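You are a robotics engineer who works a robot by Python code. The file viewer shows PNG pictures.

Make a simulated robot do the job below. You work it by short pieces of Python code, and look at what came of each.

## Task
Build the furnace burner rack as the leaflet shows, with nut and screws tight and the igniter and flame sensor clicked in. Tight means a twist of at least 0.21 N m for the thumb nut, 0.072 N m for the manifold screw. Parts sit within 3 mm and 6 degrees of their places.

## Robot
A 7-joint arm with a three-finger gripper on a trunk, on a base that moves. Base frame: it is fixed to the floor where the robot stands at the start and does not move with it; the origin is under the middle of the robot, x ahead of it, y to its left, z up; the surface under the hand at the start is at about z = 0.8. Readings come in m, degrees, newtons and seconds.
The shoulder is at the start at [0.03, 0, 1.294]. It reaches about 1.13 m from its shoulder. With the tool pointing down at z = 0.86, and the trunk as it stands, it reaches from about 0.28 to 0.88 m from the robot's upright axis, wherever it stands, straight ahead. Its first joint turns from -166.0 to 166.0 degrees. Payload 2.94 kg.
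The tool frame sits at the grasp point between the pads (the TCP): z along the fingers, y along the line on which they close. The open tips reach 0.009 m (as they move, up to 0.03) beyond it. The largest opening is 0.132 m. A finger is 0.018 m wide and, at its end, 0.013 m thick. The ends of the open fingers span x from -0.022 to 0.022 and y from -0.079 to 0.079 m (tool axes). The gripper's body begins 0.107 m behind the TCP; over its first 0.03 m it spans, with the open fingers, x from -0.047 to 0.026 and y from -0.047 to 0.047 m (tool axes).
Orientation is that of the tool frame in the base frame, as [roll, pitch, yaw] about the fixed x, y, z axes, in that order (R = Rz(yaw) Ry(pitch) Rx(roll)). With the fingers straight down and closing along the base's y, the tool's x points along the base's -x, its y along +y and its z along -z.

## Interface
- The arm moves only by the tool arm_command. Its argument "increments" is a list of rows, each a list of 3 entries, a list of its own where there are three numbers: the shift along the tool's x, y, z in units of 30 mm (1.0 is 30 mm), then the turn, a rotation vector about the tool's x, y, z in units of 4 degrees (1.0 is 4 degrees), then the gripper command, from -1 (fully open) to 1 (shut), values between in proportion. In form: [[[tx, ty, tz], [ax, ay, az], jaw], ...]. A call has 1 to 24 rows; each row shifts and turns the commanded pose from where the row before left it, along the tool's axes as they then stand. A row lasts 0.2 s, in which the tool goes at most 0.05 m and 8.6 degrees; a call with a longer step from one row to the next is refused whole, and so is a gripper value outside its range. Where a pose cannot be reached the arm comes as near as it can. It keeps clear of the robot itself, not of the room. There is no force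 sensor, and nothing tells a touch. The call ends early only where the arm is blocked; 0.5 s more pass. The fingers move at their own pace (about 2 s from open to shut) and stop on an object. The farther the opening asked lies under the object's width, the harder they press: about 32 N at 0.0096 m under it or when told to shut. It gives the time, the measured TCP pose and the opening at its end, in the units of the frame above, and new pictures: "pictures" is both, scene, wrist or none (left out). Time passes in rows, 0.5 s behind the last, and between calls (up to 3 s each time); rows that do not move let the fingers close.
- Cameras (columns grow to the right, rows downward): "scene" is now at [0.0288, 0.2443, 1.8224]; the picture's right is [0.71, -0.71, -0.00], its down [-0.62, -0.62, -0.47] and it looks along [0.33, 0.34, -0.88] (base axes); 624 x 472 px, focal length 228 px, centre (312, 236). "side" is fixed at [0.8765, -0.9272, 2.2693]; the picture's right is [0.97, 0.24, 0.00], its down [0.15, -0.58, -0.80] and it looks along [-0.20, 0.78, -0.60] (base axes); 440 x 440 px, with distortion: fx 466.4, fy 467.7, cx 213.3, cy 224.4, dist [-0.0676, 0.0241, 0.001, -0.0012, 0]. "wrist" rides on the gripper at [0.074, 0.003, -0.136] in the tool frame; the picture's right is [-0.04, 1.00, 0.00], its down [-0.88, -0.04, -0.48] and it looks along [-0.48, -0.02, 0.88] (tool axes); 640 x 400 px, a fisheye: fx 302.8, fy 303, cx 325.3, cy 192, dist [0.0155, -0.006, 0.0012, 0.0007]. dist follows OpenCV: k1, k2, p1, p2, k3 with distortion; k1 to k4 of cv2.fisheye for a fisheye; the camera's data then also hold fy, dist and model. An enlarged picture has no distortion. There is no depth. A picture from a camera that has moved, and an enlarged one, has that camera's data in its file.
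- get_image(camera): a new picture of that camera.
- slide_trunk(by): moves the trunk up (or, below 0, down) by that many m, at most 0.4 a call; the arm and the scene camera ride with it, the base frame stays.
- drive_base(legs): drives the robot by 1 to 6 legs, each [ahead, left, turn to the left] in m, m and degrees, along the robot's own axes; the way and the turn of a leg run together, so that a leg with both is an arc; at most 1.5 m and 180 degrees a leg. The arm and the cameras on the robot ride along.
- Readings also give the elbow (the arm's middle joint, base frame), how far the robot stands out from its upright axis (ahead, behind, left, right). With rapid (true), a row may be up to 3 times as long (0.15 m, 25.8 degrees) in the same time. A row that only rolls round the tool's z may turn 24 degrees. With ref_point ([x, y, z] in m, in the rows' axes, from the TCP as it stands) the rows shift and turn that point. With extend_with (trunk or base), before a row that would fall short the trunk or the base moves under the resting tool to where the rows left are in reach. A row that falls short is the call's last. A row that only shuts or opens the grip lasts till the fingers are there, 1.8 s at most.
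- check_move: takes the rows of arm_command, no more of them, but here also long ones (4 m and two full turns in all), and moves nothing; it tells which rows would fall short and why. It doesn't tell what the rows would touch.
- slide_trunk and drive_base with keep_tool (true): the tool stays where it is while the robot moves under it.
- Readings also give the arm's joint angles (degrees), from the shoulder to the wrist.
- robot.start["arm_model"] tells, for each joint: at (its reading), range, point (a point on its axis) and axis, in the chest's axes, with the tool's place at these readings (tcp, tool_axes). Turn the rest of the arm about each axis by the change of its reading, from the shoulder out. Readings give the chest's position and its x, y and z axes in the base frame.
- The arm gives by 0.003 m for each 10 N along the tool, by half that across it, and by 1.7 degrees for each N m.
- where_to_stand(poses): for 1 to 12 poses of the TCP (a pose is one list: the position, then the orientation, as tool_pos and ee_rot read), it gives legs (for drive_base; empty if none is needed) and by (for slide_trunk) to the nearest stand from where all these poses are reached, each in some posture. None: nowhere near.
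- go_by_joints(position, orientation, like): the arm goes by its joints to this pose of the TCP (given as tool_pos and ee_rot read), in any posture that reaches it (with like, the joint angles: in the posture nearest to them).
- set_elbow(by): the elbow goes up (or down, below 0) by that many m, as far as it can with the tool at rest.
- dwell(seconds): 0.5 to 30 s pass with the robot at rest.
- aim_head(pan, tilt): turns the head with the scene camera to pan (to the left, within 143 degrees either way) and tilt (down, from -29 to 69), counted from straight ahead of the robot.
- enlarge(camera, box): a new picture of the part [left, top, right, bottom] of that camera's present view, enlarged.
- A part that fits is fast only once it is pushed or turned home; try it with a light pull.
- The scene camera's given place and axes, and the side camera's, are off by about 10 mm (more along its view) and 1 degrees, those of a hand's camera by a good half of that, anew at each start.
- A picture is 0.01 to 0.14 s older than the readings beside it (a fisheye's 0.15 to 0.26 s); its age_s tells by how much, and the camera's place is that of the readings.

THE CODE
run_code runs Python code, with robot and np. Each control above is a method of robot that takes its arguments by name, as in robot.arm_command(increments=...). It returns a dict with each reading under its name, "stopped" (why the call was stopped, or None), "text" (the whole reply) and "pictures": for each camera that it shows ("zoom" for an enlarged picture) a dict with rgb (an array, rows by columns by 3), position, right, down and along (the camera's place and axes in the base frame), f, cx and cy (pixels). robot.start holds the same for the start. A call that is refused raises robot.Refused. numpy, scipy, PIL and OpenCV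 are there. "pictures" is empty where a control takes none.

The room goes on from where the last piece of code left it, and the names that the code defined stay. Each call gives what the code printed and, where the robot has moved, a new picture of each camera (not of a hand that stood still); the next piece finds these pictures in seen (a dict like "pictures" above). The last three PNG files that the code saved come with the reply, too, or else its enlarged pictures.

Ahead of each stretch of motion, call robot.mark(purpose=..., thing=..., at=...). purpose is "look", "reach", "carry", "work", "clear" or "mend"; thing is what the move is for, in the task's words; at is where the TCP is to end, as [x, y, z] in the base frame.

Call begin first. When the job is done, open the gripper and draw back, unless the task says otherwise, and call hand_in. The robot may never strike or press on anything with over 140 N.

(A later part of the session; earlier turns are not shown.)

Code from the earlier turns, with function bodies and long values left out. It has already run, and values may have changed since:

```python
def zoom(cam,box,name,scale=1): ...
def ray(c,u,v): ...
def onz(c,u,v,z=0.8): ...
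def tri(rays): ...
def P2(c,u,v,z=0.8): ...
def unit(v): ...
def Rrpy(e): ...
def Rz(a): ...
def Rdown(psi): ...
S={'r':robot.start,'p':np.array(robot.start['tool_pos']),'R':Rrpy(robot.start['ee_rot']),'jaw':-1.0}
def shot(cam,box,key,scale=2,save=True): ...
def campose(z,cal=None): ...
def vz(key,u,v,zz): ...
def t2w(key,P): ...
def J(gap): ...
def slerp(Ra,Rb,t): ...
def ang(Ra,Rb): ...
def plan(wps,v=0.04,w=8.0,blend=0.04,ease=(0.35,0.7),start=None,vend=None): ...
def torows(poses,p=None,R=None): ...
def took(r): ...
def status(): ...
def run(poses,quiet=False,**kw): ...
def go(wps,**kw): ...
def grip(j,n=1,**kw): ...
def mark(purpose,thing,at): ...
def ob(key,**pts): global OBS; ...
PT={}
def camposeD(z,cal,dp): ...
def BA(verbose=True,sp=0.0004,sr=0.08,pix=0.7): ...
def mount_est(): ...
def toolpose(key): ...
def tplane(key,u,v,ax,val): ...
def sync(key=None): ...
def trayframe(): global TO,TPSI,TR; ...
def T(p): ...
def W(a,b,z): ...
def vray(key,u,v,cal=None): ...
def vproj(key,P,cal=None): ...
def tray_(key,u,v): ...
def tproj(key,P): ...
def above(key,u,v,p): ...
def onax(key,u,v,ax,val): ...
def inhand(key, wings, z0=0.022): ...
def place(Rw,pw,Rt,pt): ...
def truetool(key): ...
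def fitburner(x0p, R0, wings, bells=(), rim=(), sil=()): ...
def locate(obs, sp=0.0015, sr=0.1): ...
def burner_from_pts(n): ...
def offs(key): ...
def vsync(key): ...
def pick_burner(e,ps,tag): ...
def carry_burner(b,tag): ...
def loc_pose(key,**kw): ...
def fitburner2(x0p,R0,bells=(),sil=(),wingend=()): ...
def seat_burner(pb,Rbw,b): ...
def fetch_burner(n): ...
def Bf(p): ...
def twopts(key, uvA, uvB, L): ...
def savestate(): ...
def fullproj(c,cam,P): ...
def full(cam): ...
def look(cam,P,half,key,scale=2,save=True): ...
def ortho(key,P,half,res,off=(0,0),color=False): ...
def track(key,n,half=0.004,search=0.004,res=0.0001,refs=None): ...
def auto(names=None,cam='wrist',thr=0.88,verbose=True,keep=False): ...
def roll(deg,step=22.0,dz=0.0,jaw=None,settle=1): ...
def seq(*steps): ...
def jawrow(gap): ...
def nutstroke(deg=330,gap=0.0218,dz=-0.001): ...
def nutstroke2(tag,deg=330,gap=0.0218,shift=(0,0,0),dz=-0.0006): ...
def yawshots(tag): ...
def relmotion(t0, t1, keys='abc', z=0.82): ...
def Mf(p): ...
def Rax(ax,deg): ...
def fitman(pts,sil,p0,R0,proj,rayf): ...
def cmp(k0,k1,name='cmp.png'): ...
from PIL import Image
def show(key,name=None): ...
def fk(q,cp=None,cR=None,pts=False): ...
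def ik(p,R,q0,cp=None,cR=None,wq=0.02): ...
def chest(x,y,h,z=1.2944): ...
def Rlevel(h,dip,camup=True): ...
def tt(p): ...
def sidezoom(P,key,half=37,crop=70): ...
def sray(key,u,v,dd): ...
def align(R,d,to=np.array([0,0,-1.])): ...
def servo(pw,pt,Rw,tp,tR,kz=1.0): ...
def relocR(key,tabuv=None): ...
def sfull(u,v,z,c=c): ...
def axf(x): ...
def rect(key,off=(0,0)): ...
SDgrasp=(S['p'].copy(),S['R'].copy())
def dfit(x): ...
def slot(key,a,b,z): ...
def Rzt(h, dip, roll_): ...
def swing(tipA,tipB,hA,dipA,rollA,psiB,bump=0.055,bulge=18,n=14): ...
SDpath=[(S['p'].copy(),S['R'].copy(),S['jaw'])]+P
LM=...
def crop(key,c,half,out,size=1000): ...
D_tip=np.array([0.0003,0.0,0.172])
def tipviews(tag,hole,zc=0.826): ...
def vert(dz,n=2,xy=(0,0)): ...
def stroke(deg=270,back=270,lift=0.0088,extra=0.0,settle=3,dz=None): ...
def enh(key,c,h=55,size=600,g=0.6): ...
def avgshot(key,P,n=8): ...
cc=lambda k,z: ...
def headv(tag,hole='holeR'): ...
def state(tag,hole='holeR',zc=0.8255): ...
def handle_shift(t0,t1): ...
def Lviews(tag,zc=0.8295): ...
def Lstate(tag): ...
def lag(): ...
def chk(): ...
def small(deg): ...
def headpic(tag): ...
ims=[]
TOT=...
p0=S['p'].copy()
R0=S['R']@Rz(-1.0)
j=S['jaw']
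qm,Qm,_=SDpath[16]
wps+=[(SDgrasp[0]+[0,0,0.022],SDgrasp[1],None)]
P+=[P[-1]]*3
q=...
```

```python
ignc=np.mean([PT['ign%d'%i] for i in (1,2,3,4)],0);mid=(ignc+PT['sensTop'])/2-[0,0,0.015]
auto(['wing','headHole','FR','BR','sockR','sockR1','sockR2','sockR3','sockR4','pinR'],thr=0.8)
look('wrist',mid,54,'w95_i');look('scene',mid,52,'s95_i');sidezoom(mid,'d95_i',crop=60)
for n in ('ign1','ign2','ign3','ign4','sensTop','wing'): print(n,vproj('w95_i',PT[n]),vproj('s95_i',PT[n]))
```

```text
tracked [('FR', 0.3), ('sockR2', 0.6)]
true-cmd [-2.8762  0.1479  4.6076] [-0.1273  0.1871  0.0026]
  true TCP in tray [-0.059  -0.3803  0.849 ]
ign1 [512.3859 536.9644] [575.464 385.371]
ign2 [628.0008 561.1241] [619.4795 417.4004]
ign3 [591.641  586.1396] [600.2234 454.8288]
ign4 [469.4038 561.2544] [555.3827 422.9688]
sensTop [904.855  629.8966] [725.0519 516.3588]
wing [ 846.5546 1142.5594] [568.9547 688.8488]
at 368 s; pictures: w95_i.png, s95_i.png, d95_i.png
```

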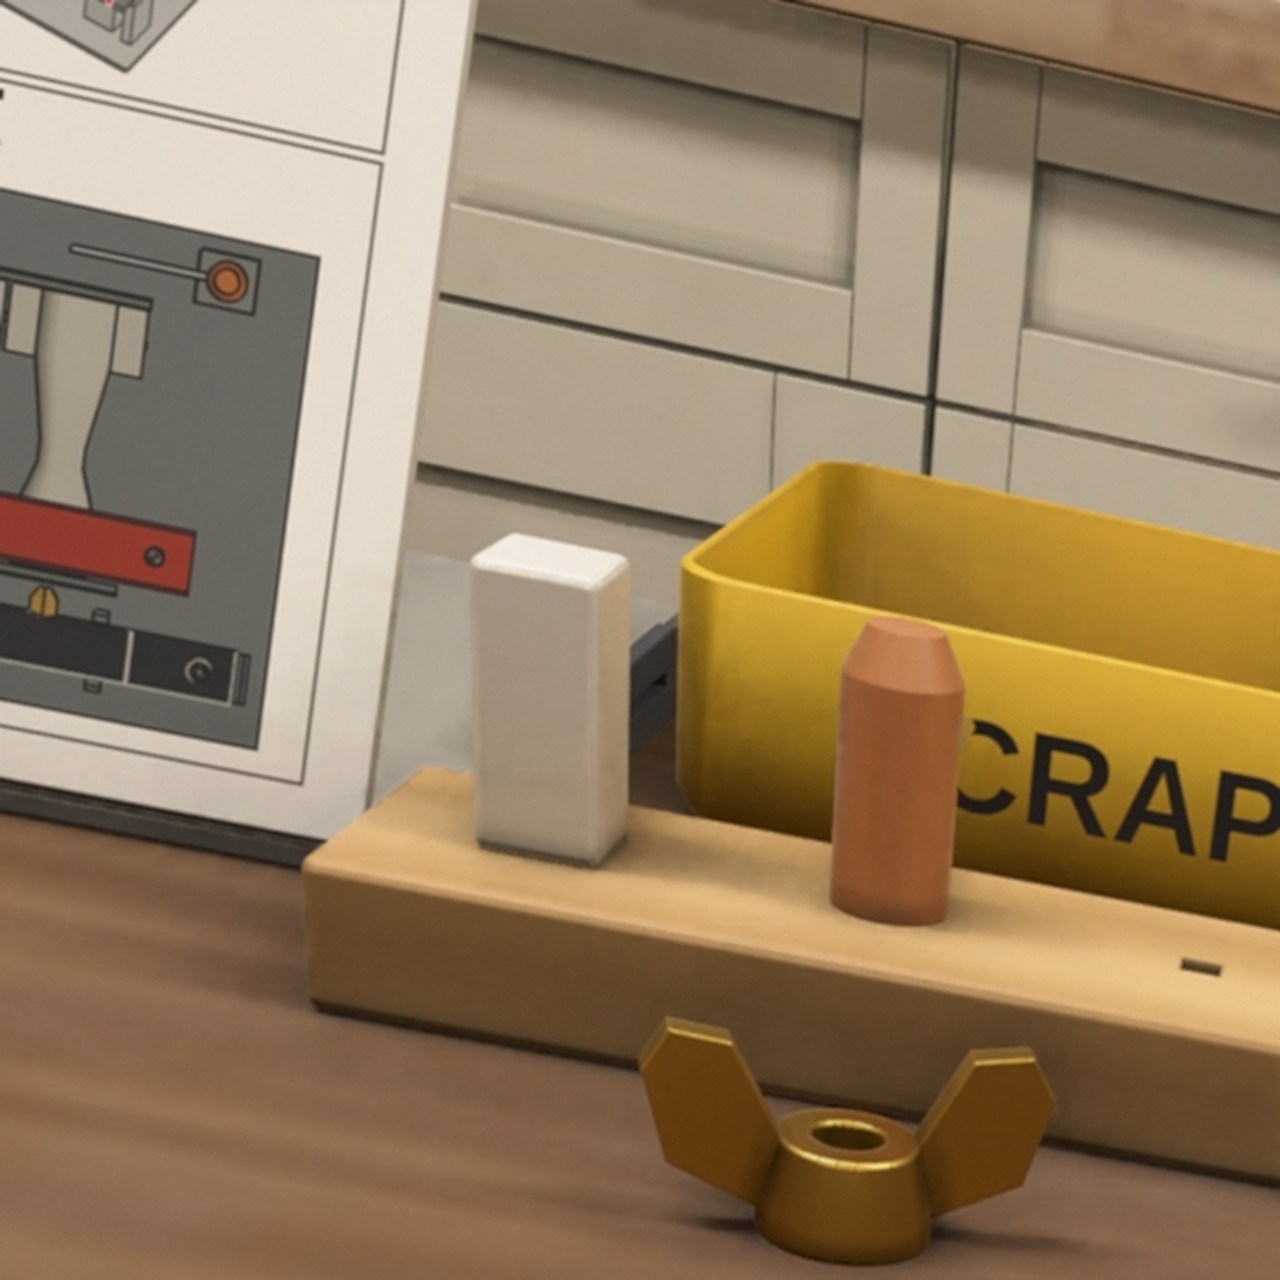

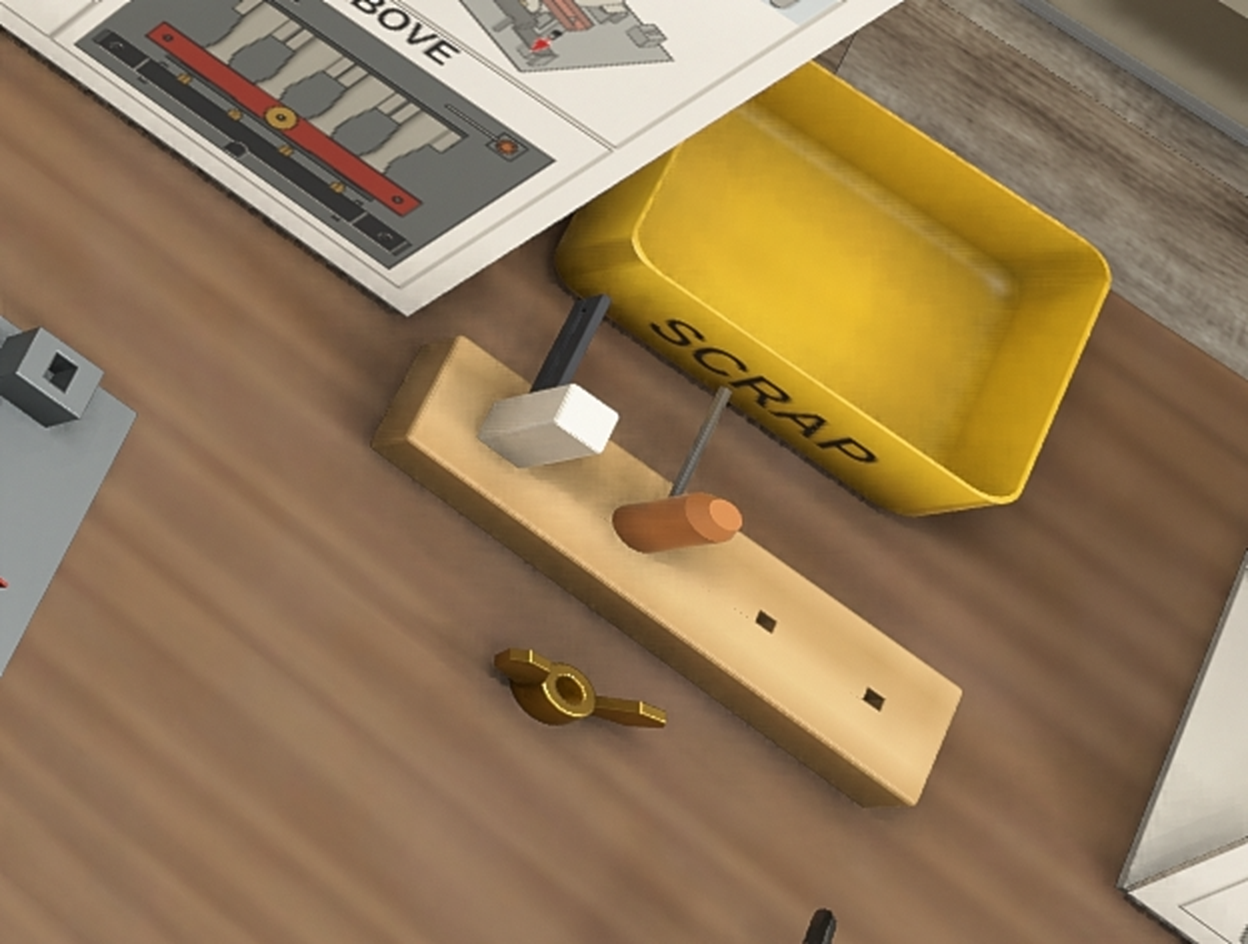

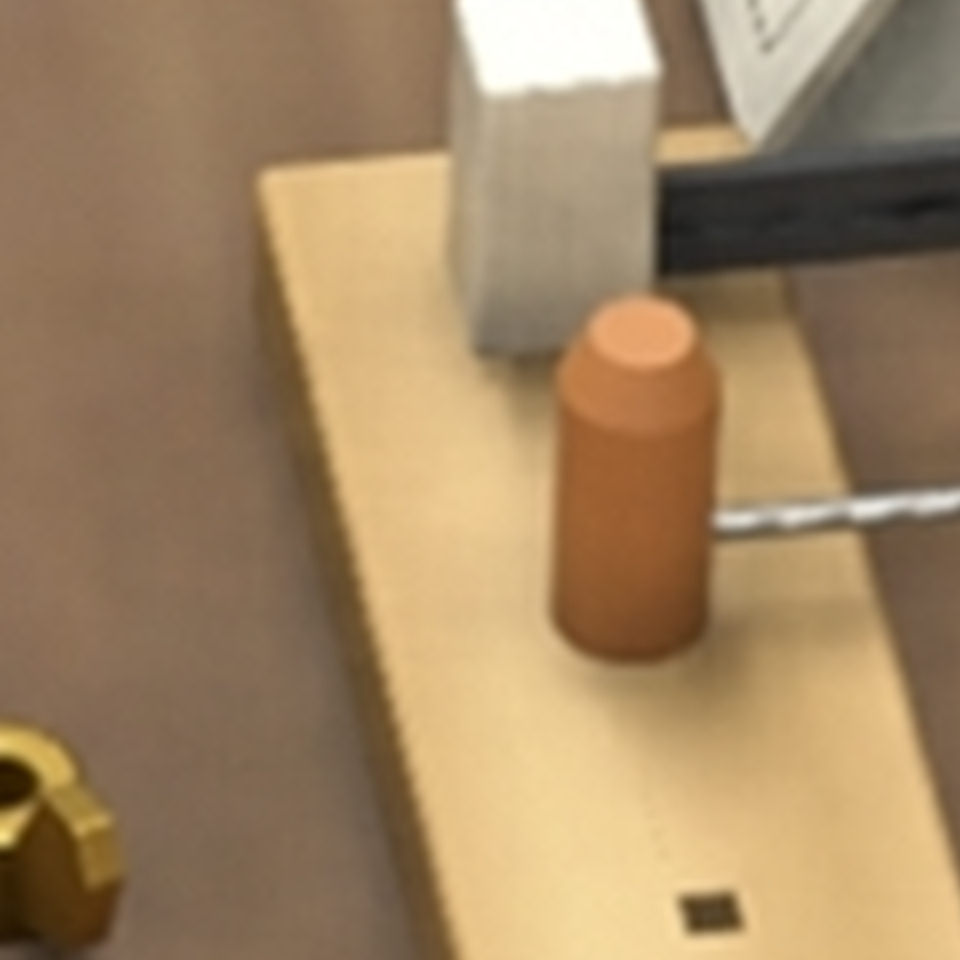

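```python
run([(S['p']+[0,0,-dz],S['R'],S['jaw']) for dz in (0.007,0.015,0.020,0.023,0.023,0.023)])
look('wrist',mid,54,'w96_i',save=False)
```

```text
6 rows
t 369.3 pos [0.3748, 0.462, 0.8262] rot [116.4, -75.4, 86.3] gap 0.0313 j [60.2, 60.6, 56.2, 62.7, 119.0, 83.5, -12.8] stop None
  meas-cmd mm [0.2331 0.9938 4.765 ] deg [-0.0958  0.2618  0.0922] base [-0.2323, 0.6196, 21.0] chest z 1.2991
at 369 s; pictures: scene, wrist, side, 1657_zoom.png
```

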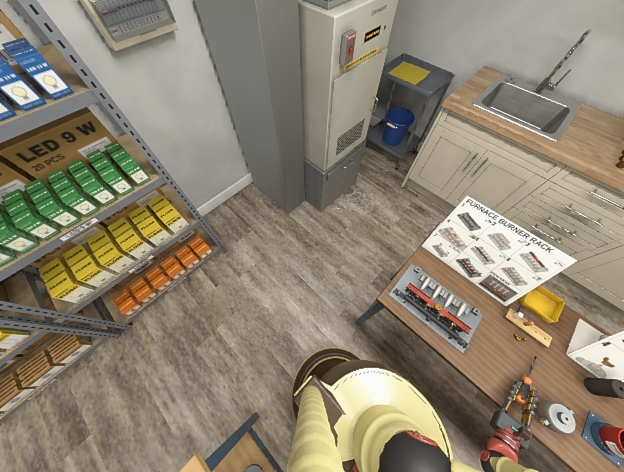

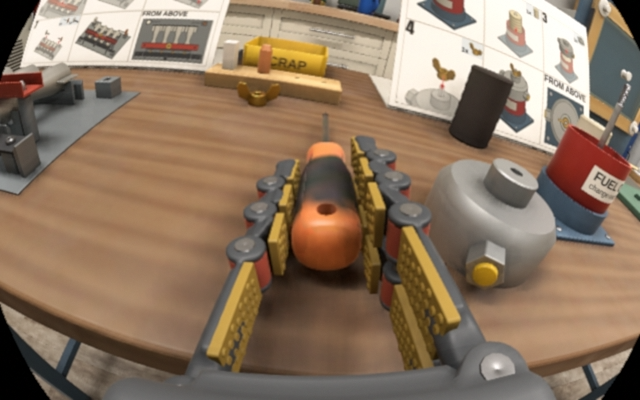

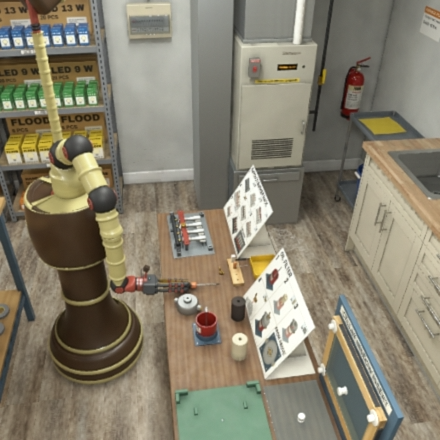

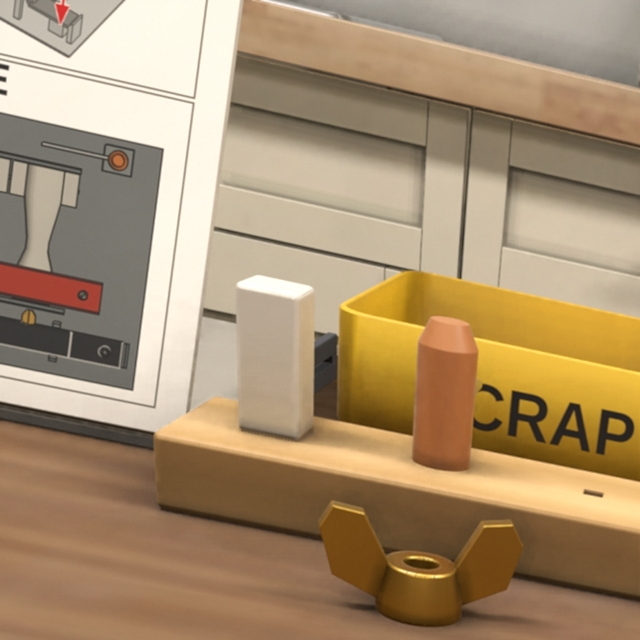

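```python
run(seq(lambda:vert(-0.003,n=1),lambda:vert(0,n=1)),quiet=True)
mark('clear','screwdriver',S['p']+[0,0,0.045])
run(seq(lambda:jawrow(0.042),lambda:vert(0,n=1)),quiet=True);status()
RI=Rdown(22.5);pI=np.r_[ignc[:2],0.903]
p0=S['p'].copy();R0=S['R']
wps=[(p0+[0,0,0.065],R0,None)]
for t,i in ((0.3,6),(0.55,11),(0.8,17)):
    Q=SDpath[i][1];Q=Rz(13*t)@Q
    wps.append((p0+(pI-p0)*t*[1,1,0]+[0,0,0.075+0.06*np.sin(np.pi*t*0.85)],Q,J(0.042-0.014*t)))
wps+=[(pI+[0,0,0.018],RI,J(0.028)),(pI,RI,J(0.028))]
P=plan(wps,v=0.03,w=6.5,blend=0.03,ease=(0.3,0.6));P+=[P[-1]]*4
q=np.array(S['r']['joint angles'])
for a,A,jj in P:
    q,e=ik(a,A,q);print(np.round(a,3),np.round(A[:,2],2),np.round(q),round(e,2),round(jj,2))
print(robot.check_move(increments=torows(P[1::2]))['text'][:300])
```

```text
t 371.0 pos [0.3749, 0.461, 0.824] rot [114.8, -75.1, 87.7] gap 0.0424 j [60.2, 61.3, 56.1, 62.0, 119.1, 83.8, -13.1] stop None
  meas-cmd mm [ 0.3331 -0.0062  5.565 ] deg [-0.4167 -0.1289 -0.0562] base [-0.2323, 0.6196, 21.0] chest z 1.2991
[0.375 0.461 0.827] [ 0.92  0.37 -0.11] [ 60.  61.  56.  62. 119.  83. -13.] 0.0 0.36
[0.375 0.461 0.845] [ 0.92  0.37 -0.11] [ 60.  58.  57.  65. 119.  83. -13.] 0.0 0.36
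[0.377 0.464 0.875] [ 0.91  0.39 -0.12] [ 59.  53.  57.  68. 119.  82. -14.] 0.0 0.37
[0.385 0.473 0.892] [ 0.89  0.43 -0.16] [ 58.  49.  57.  70. 116.  79. -16.] 0.0 0.38
[0.393 0.483 0.902] [ 0.86  0.47 -0.2 ] [ 57.  46.  57.  71. 114.  76. -19.] 0.0 0.39
[0.401 0.492 0.909] [ 0.82  0.51 -0.25] [ 56.  44.  56.  72. 111.  72. -21.] 0.0 0.39
[0.409 0.502 0.917] [ 0.79  0.54 -0.3 ] [ 55.  42.  55.  72. 109.  69. -23.] 0.0 0.4
[0.417 0.511 0.925] [ 0.75  0.56 -0.35] [ 53.  40.  55.  73. 106.  65. -25.] 0.0 0.41
[0.425 0.52  0.931] [ 0.71  0.58 -0.4 ] [ 52.  38.  54.  73. 103.  62. -26.] 0.0 0.42
[0.433 0.528 0.936] [ 0.67  0.59 -0.44] [ 50.  37.  53.  73. 100.  59. -27.] 0.0 0.43
[0.44  0.537 0.94 ] [ 0.63  0.6  -0.49] [ 49.  36.  52.  72.  97.  56. -28.] 0.0 0.44
[0.447 0.545 0.943] [ 0.59  0.61 -0.53] [ 47.  35.  51.  71.  92.  54. -28.] 0.0 0.45
[0.454 0.553 0.945] [ 0.54  0.61 -0.57] [ 46.  35.  50.  70.  88.  51. -29.] 0.0 0.46
[0.46  0.561 0.948] [ 0.5   0.61 -0.62] [ 44.  35.  49.  69.  84.  49. -28.] 0.0 0.46
[0.467 0.568 0.949] [ 0.45  0.6  -0.66] [ 43.  35.  48.  68.  79.  47. -28.] 0.0 0.47
[0.473 0.576 0.95 ] [ 0.41  0.59 -0.7 ] [ 41.  35.  47.  67.  74.  46. -27.] 0.0 0.48
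[0.48  0.583 0.951] [ 0.36  0.57 -0.74] [ 39.  35.  46.  65.  68.  44. -26.] 0.0 0.49
[0.486 0.59  0.95 ] [ 0.32  0.54 -0.77] [ 38.  36.  45.  64.  63.  43. -25.] 0.0 0.49
[0.491 0.597 0.95 ] [ 0.28  0.51 -0.81] [ 36.  36.  44.  63.  57.  43. -24.] 0.0 0.5
[0.497 0.604 0.949] [ 0.25  0.48 -0.84] [ 34.  37.  43.  61.  51.  42. -23.] 0.0 0.51
[0.503 0.61  0.948] [ 0.21  0.44 -0.87] [ 33.  38.  43.  60.  45.  42. -22.] 0.0 0.51
[0.509 0.617 0.946] [ 0.18  0.4  -0.9 ] [ 31.  39.  42.  58.  39.  42. -20.] 0.0 0.52
[0.515 0.624 0.944] [ 0.15  0.35 -0.92] [ 29.  40.  41.  56.  33.  42. -19.] 0.0 0.53
[0.521 0.631 0.942] [ 0.12  0.3  -0.95] [ 27.  42.  40.  54.  27.  42. -18.] 0.0 0.53
[0.527 0.638 0.939] [ 0.09  0.25 -0.96] [ 25.  43.  38.  52.  22.  44. -17.] 0.0 0.54
[0.533 0.646 0.936] [ 0.07  0.2  -0.98] [ 24.  45.  37.  50.  16.  45. -17.] 0.0 0.55
[0.54  0.653 0.932] [ 0.04  0.15 -0.99] [ 22.  48.  36.  48.  11.  47. -17.] 0.0 0.56
[0.547 0.661 0.927] [ 0.02  0.09 -1.  ] [ 20.  50.  34.  45.   6.  49. -17.] 0.0 0.56
[0.553 0.669 0.921] [ 0.01  0.03 -1.  ] [ 18.  53.  33.  43.   2.  51. -18.] 0.0 0.57
[0.557 0.673 0.912] [-0. -0. -1.] [ 17.  55.  32.  41.  -0.  52. -19.] 0.0 0.58
[0.557 0.673 0.903] [ 0.  0. -1.] [ 17.  56.  32.  40.  -0.  52. -19.] 0.0 0.58
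[0.557 0.673 0.903] [ 0.  0. -1.] [ 17.  56.  32.  40.  -0.  52. -19.] 0.0 0.58
[0.557 0.673 0.903] [ 0.  0. -1.] [ 17.  56.  32.  40.  -0.  52. -19.] 0.0 0.58
[0.557 0.673 0.903] [ 0.  0. -1.] [ 17.  56.  32.  40.  -0.  52. -19.] 0.0 0.58
[0.557 0.673 0.903] [ 0.  0. -1.] [ 17.  56.  32.  40.  -0.  52. -19.] 0.0 0.58
every row is in reach
at 371 s; pictures: scene, wrist, side
```

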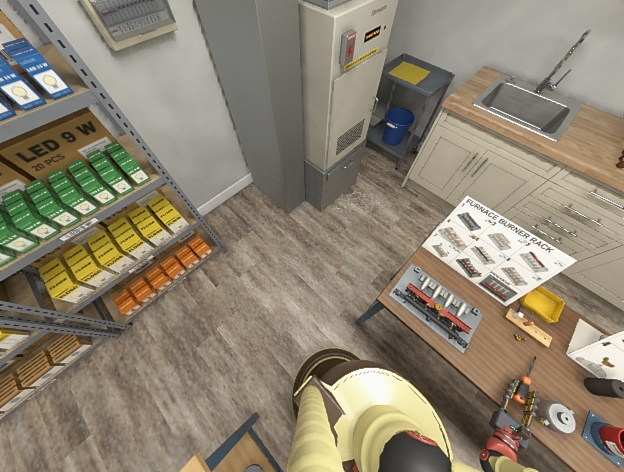

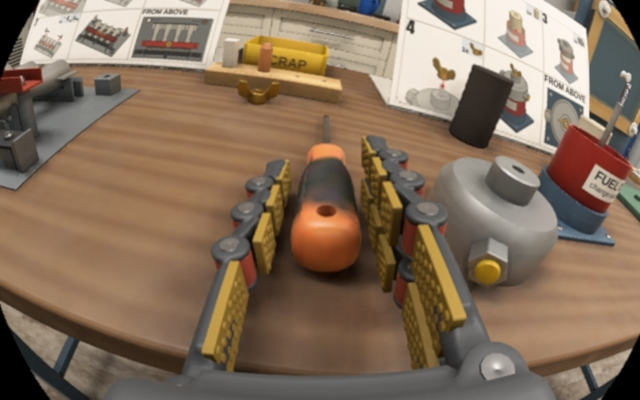

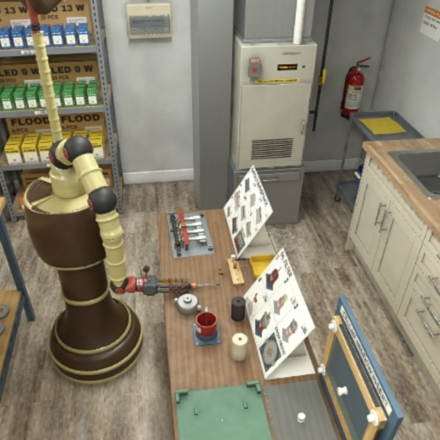

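```python
mark('reach','igniter',np.r_[ignc[:2],0.858])
run(P)
auto(LM,thr=0.85);tp,tR=S['true']
look('wrist',ignc-[0,0,0.01],70,'w97_i')
for n in ('ign1','ign2','ign3','ign4','sensTop','wing'): print(n,vproj('w97_i',PT[n]))
```

```text
35 rows
t 379.6 pos [0.5569, 0.6745, 0.9086] rot [180.0, 0.0, -157.4] gap 0.0281 j [17.7, 56.1, 24.2, 50.4, 0.0, 48.8, -19.3] stop None
  meas-cmd mm [-0.1477  1.4228  5.6   ] deg [0.  0.  0.1] base [-0.2323, 0.6196, 21.0] chest z 1.2992
tracked [('BR', 0.6), ('wing', 0.6), ('sockR1', 1.3), ('sockR2', 1.5), ('sockR4', 1.2)]
true-cmd [-1.2741  2.1298  5.7815] [-0.0368  0.0655  0.1438]
  true TCP in tray [ 0.1983 -0.2641  0.9088]
ign1 [738.5751 804.5299]
ign2 [551.3574 808.3219]
ign3 [538.7519 604.0823]
ign4 [734.7785 595.5702]
sensTop [ 66.1455 731.6895]
wing [ -25.1354 -182.3973]
at 380 s; pictures: scene, wrist, side, w97_i.png
```

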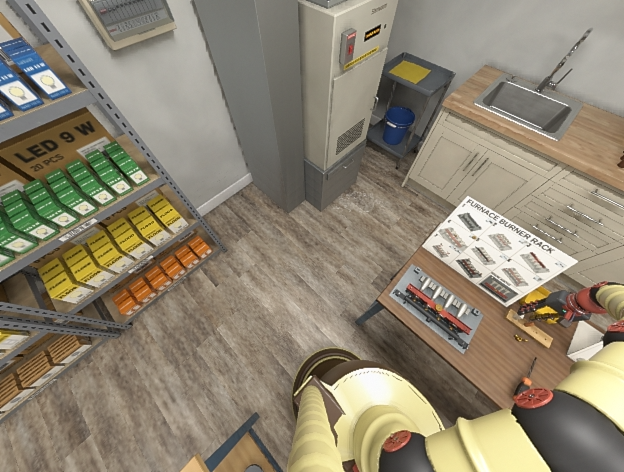

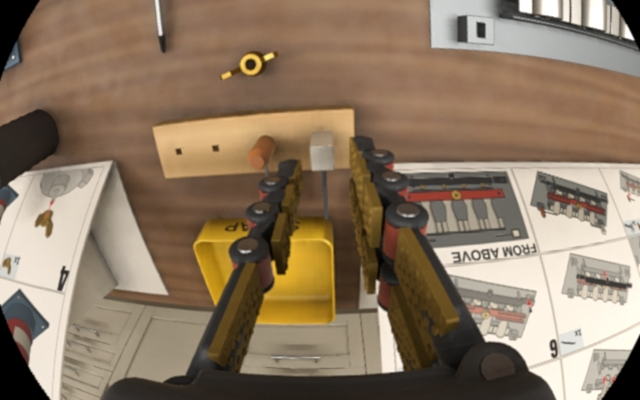

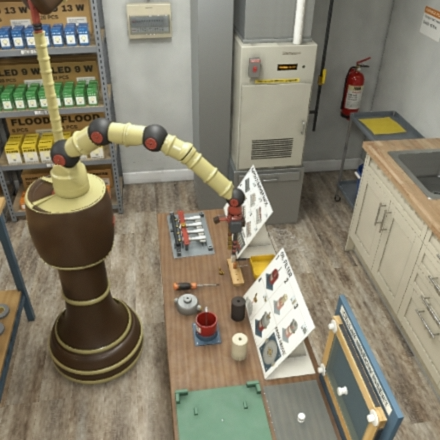

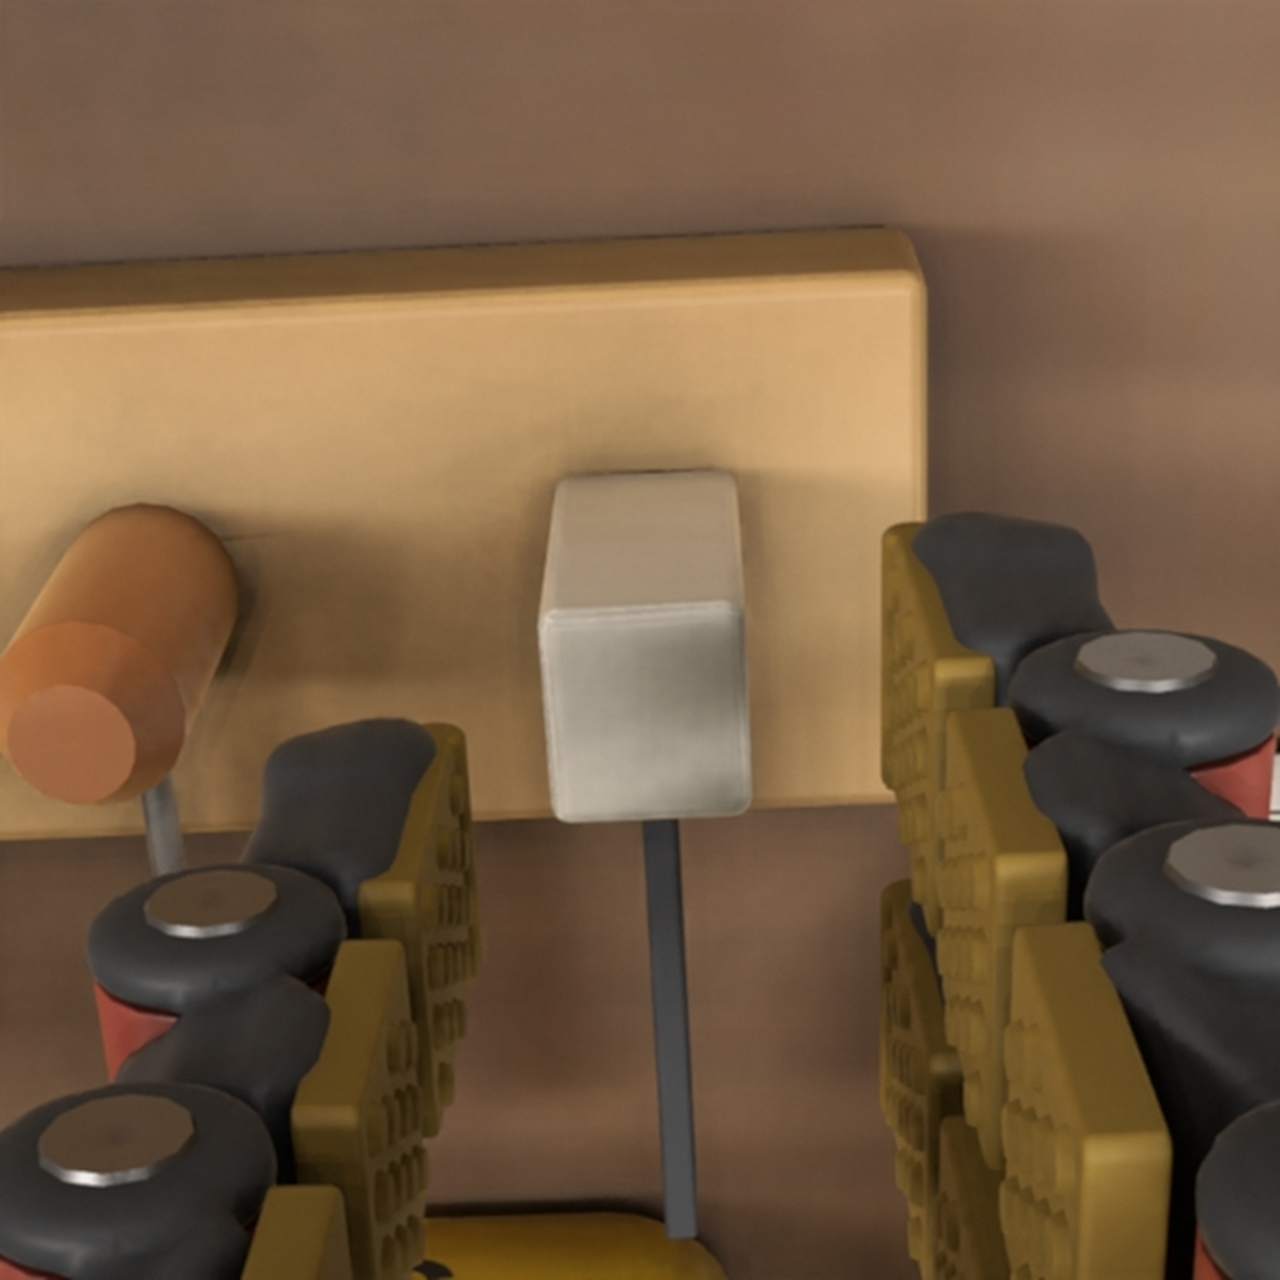

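```python
S['p']=S['p']+[0,0,0.0052]
C=[(752,812),(555,822),(540,612),(742,600)]
Cw=np.array([vz('w97_i',*u,0.8538) for u in C]);print(Cw,Cw.mean(0));print([tt(x) for x in Cw]);print('centre tool',tt(Cw.mean(0)))
for n,u,u2 in (('ign1',(752,812),(515,533)),('ign2',(555,822),(630,557)),('ign3',(540,612),(596,588)),('ign4',(742,600),(471,562)),('sens',(72,742),(905,629))):
    print(n,tri([('w97_i',*u),('w95_i',*u2)]))
e0=vz('w97_i',661,825,0.836);e1=vz('w97_i',682,1237,0.836);print('element',e0,e1,np.degrees(np.arctan2(*(e1-e0)[[1,0]])),tt(e0),tt(e1))
print('elem end',tri([('w97_i',682,1237),('s95_i',605,297)]))
print('base back edge',tri([('w97_i',562,478),('w95_i',595,864)]),tri([('w97_i',735,472),('w95_i',478,843)]))
print('pad tips',tplane('w97_i',462,730,1,-0.014),tplane('w97_i',885,530,1,0.014))
```

```text
[[0.5625 0.6845 0.8538]
 [0.5688 0.6702 0.8538]
 [0.5527 0.6633 0.8538]
 [0.5464 0.6773 0.8538]] [0.5576 0.6738 0.8538]
[array([-0.0099,  0.006 ,  0.055 ]), array([-0.0102, -0.0097,  0.055 ]), array([ 0.0074, -0.0098,  0.055 ]), array([0.0078, 0.0056, 0.055 ])]
centre tool [-0.0012 -0.002   0.055 ]
Traceback (most recent call last):
  File "code176", line 5, in <module>
    print(n,tri([('w97_i',*u),('w95_i',*u2)]))
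            ~~~^^^^^^^^^^^^^^^^^^^^^^^^^^^^^^
  File "code4", line 25, in tri
    for o,d in rays:
        ^^^
ValueError: too many values to unpack (expected 2)
at 380 s; pictures: none, as the robot has not moved
```

```python
tr=lambda *o: tri([vray(*x) for x in o])
for n,u,u2 in (('ign1',(752,812),(515,533)),('ign2',(555,822),(630,557)),('ign3',(540,612),(596,588)),('ign4',(742,600),(471,562)),('sens',(72,742),(905,629))):
    print(n,tr(('w97_i',*u),('w95_i',*u2)))
e0=vz('w97_i',661,825,0.836);e1=vz('w97_i',682,1237,0.836);print('element',e0,e1,np.degrees(np.arctan2(*(e1-e0)[[1,0]])),tt(e0),tt(e1))
print('elem end',tr(('w97_i',682,1237),('s95_i',605,297)))
print('base back edge',tr(('w97_i',562,478),('w95_i',595,864)),tr(('w97_i',735,472),('w95_i',478,843)))
print('pad tips',tplane('w97_i',462,730,1,-0.014),tplane('w97_i',885,530,1,0.014))
print('pad tips z',tplane('w97_i',462,730,2,0.028),tplane('w97_i',885,530,2,0.028))
```

```text
ign1 (array([0.5627, 0.684 , 0.8542]), [0.0005816547850159335, 0.0005816547850159287])
ign2 (array([0.5687, 0.67  , 0.8543]), [0.00010217120970344598, 0.00010217120970349961])
ign3 (array([0.5529, 0.6631, 0.8536]), [0.00017678447225786346, 0.00017678447225775212])
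ign4 (array([0.5466, 0.6771, 0.8537]), [0.0002844205327046068, 0.0002844205327047748])
sens (array([0.5754, 0.6325, 0.8544]), [7.450082784496312e-05, 7.450082784505654e-05])
element [0.5738 0.681  0.836 ] [0.6133 0.6979 0.836 ] 23.174599995433255 [-0.019  -0.0016  0.0728] [-0.0619 -0.0012  0.0727]
elem end (array([0.6144, 0.6982, 0.8336]), [0.00041913780213467756, 0.00041913780213474923])
base back edge (array([0.553 , 0.6634, 0.8194]), [0.00041163442369401783, 0.0004116344236939818]) (array([0.5472, 0.6775, 0.8191]), [0.0004067524386344688, 0.000406752438634397])
pad tips [ 0.0081 -0.014   0.0304] [0.024  0.014  0.0222]
pad tips z [ 0.0091 -0.0138  0.028 ] [0.022  0.0144 0.028 ]
at 380 s; pictures: none, as the robot has not moved
```

```python
PT['ignC']=np.array([0.5577,0.6736,0.854]);PT['sensTop']=np.array([0.5754,0.6325,0.8543])
pc,Rc=servo(np.r_[PT['ignC'][:2],0.860],np.zeros(3),Rdown(23.2),tp,tR)
print(pc,S['p'])
P=plan([(pc+[0,0,0.03],Rc,J(0.026)),(pc,Rc,J(0.025))],v=0.014,blend=0.008,ease=(0.6,));P+=[P[-1]]*3
run(P)
auto(LM,thr=0.85);tp,tR=S['true']
look('wrist',PT['ignC']-[0,0,0.01],70,'w98_i');print(tt(PT['ignC']))
```

```text
[0.559  0.6715 0.8594] [0.557  0.6731 0.9082]
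8 rows
t 382.0 pos [0.5588, 0.6734, 0.8581] rot [-179.9, -0.1, -156.8] gap 0.0255 j [17.9, 61.7, 23.7, 47.0, 0.1, 47.2, -20.0] stop None
  meas-cmd mm [-0.1741  1.9298 -1.3185] deg [-0.168   0.1182  0.1438] base [-0.2323, 0.6196, 21.0] chest z 1.2992
tracked [('BR', 0.6), ('wing', 0.0), ('sockR1', 1.1), ('sockR2', 1.5), ('sockR4', 0.9)]
true-cmd [-0.9047  2.063   0.9109] [-0.0216  0.093   0.0703]
  true TCP in tray [ 0.1997 -0.2666  0.8603]
[0.0003 0.0002 0.0063]
at 382 s; pictures: scene, wrist, side, w98_i.png
```

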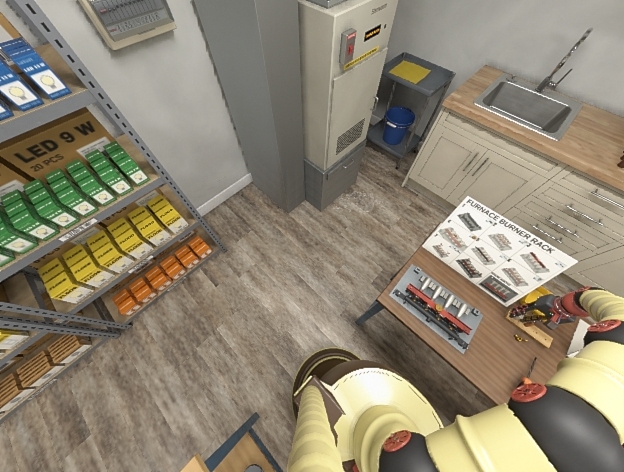

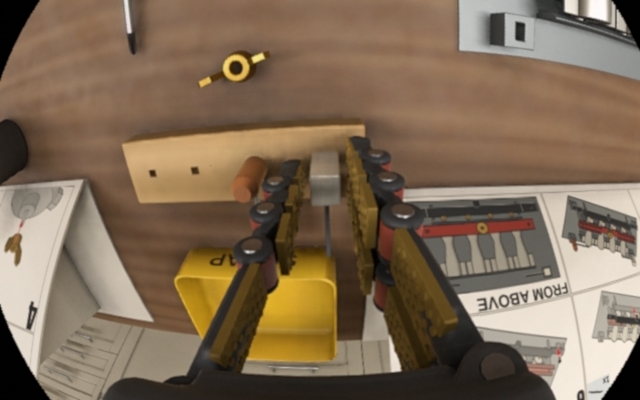

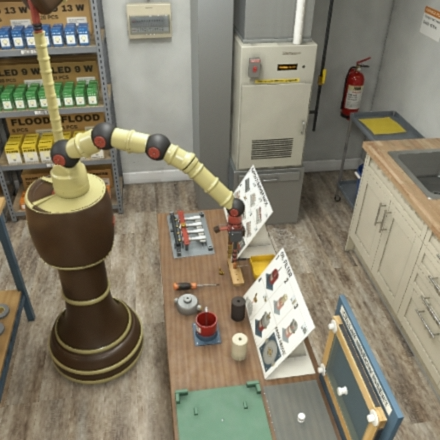

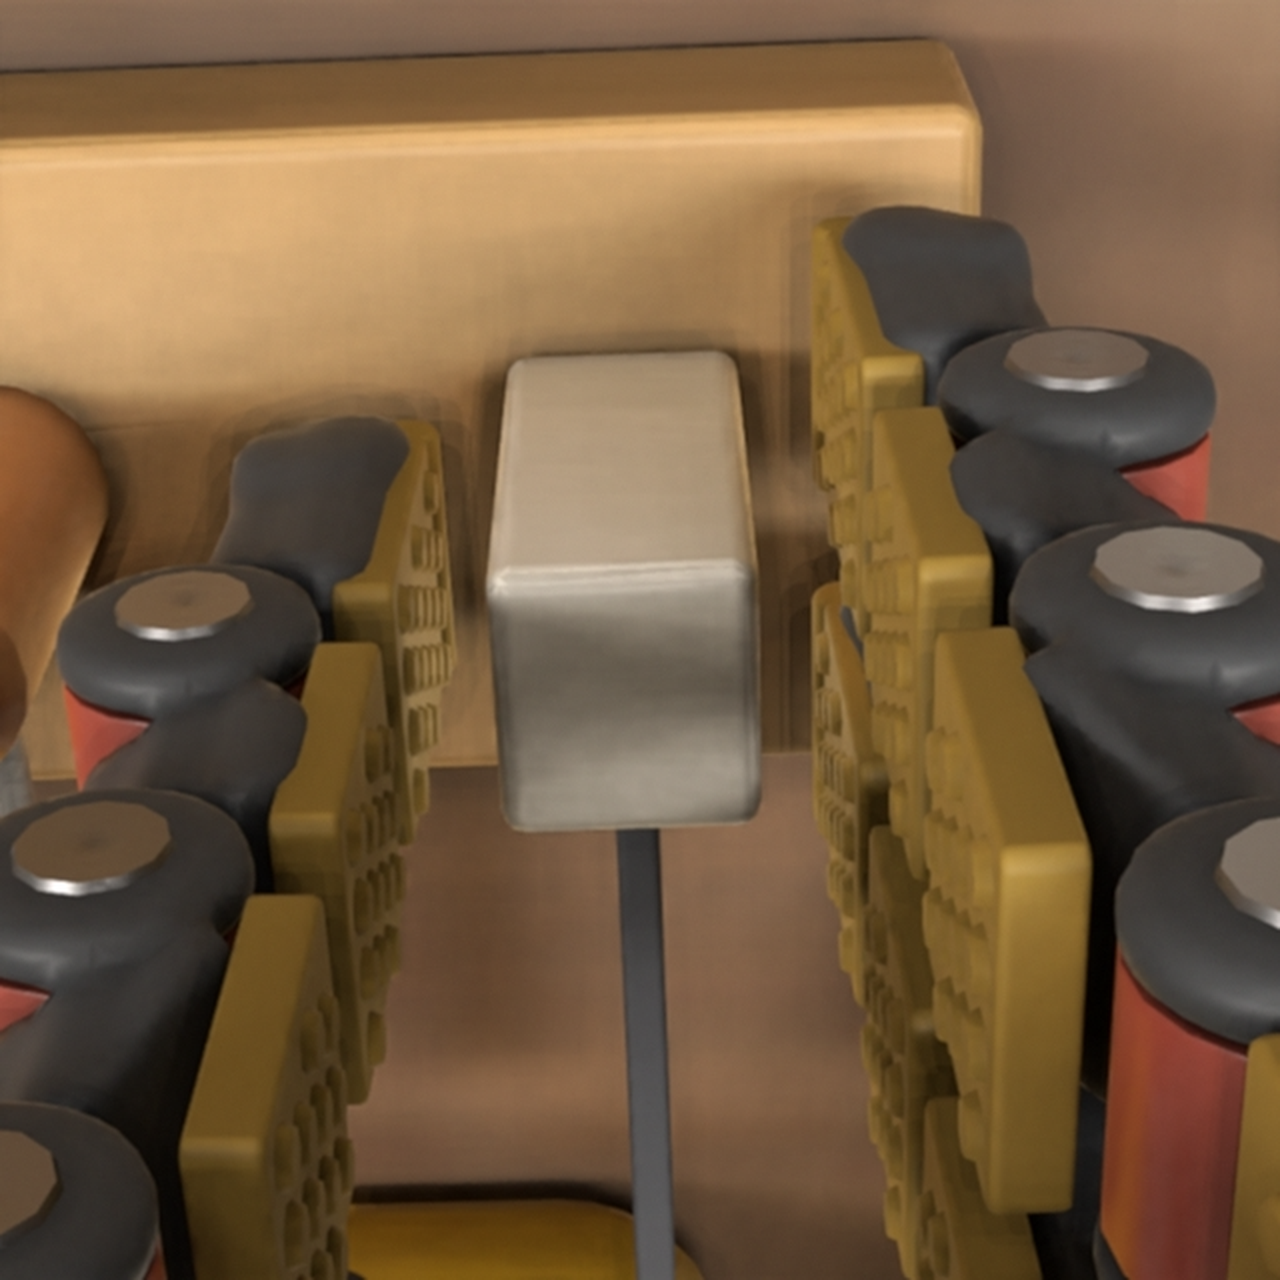

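```python
run(seq(lambda:jawrow(0.004),lambda:vert(0,n=2)),quiet=True);status()
mark('carry','igniter',np.r_[PT['sockL'][:2],0.860])
run(seq(lambda:vert(0.004,n=2),lambda:vert(0.008,n=2),lambda:vert(0,n=3)))
auto(LM,thr=0.85);tp,tR=S['true']
look('wrist',tp+tR@np.array([0,0,0.03]),70,'w99_i');sidezoom(mid,'d99_i',crop=70)
```

```text
t 383.6 pos [0.5579, 0.673, 0.8596] rot [-179.9, 0.0, -156.8] gap 0.0157 j [17.9, 61.5, 23.8, 47.2, 0.1, 47.0, -20.0] stop None
  meas-cmd mm [-1.0741  1.5298  0.1815] deg [-0.1287  0.0262  0.1437] base [-0.2323, 0.6196, 21.0] chest z 1.2992
7 rows
t 385.1 pos [0.5584, 0.6734, 0.8712] rot [-179.9, -0.1, -156.8] gap 0.0157 j [17.9, 60.2, 23.9, 48.0, 0.1, 47.4, -19.9] stop None
  meas-cmd mm [-0.5741  1.9298 -0.2185] deg [-0.168   0.1182  0.1438] base [-0.2323, 0.6196, 21.0] chest z 1.2992
tracked [('BR', 0.5), ('wing', 0.5), ('sockR1', 1.2), ('sockR2', 1.7), ('sockR4', 1.1)]
true-cmd [-1.5419  2.4626  0.62  ] [-0.1062  0.0588  0.0359]
  true TCP in tray [ 0.1992 -0.2659  0.872 ]
at 385 s; pictures: scene, wrist, side, w99_i.png, d99_i.png
```

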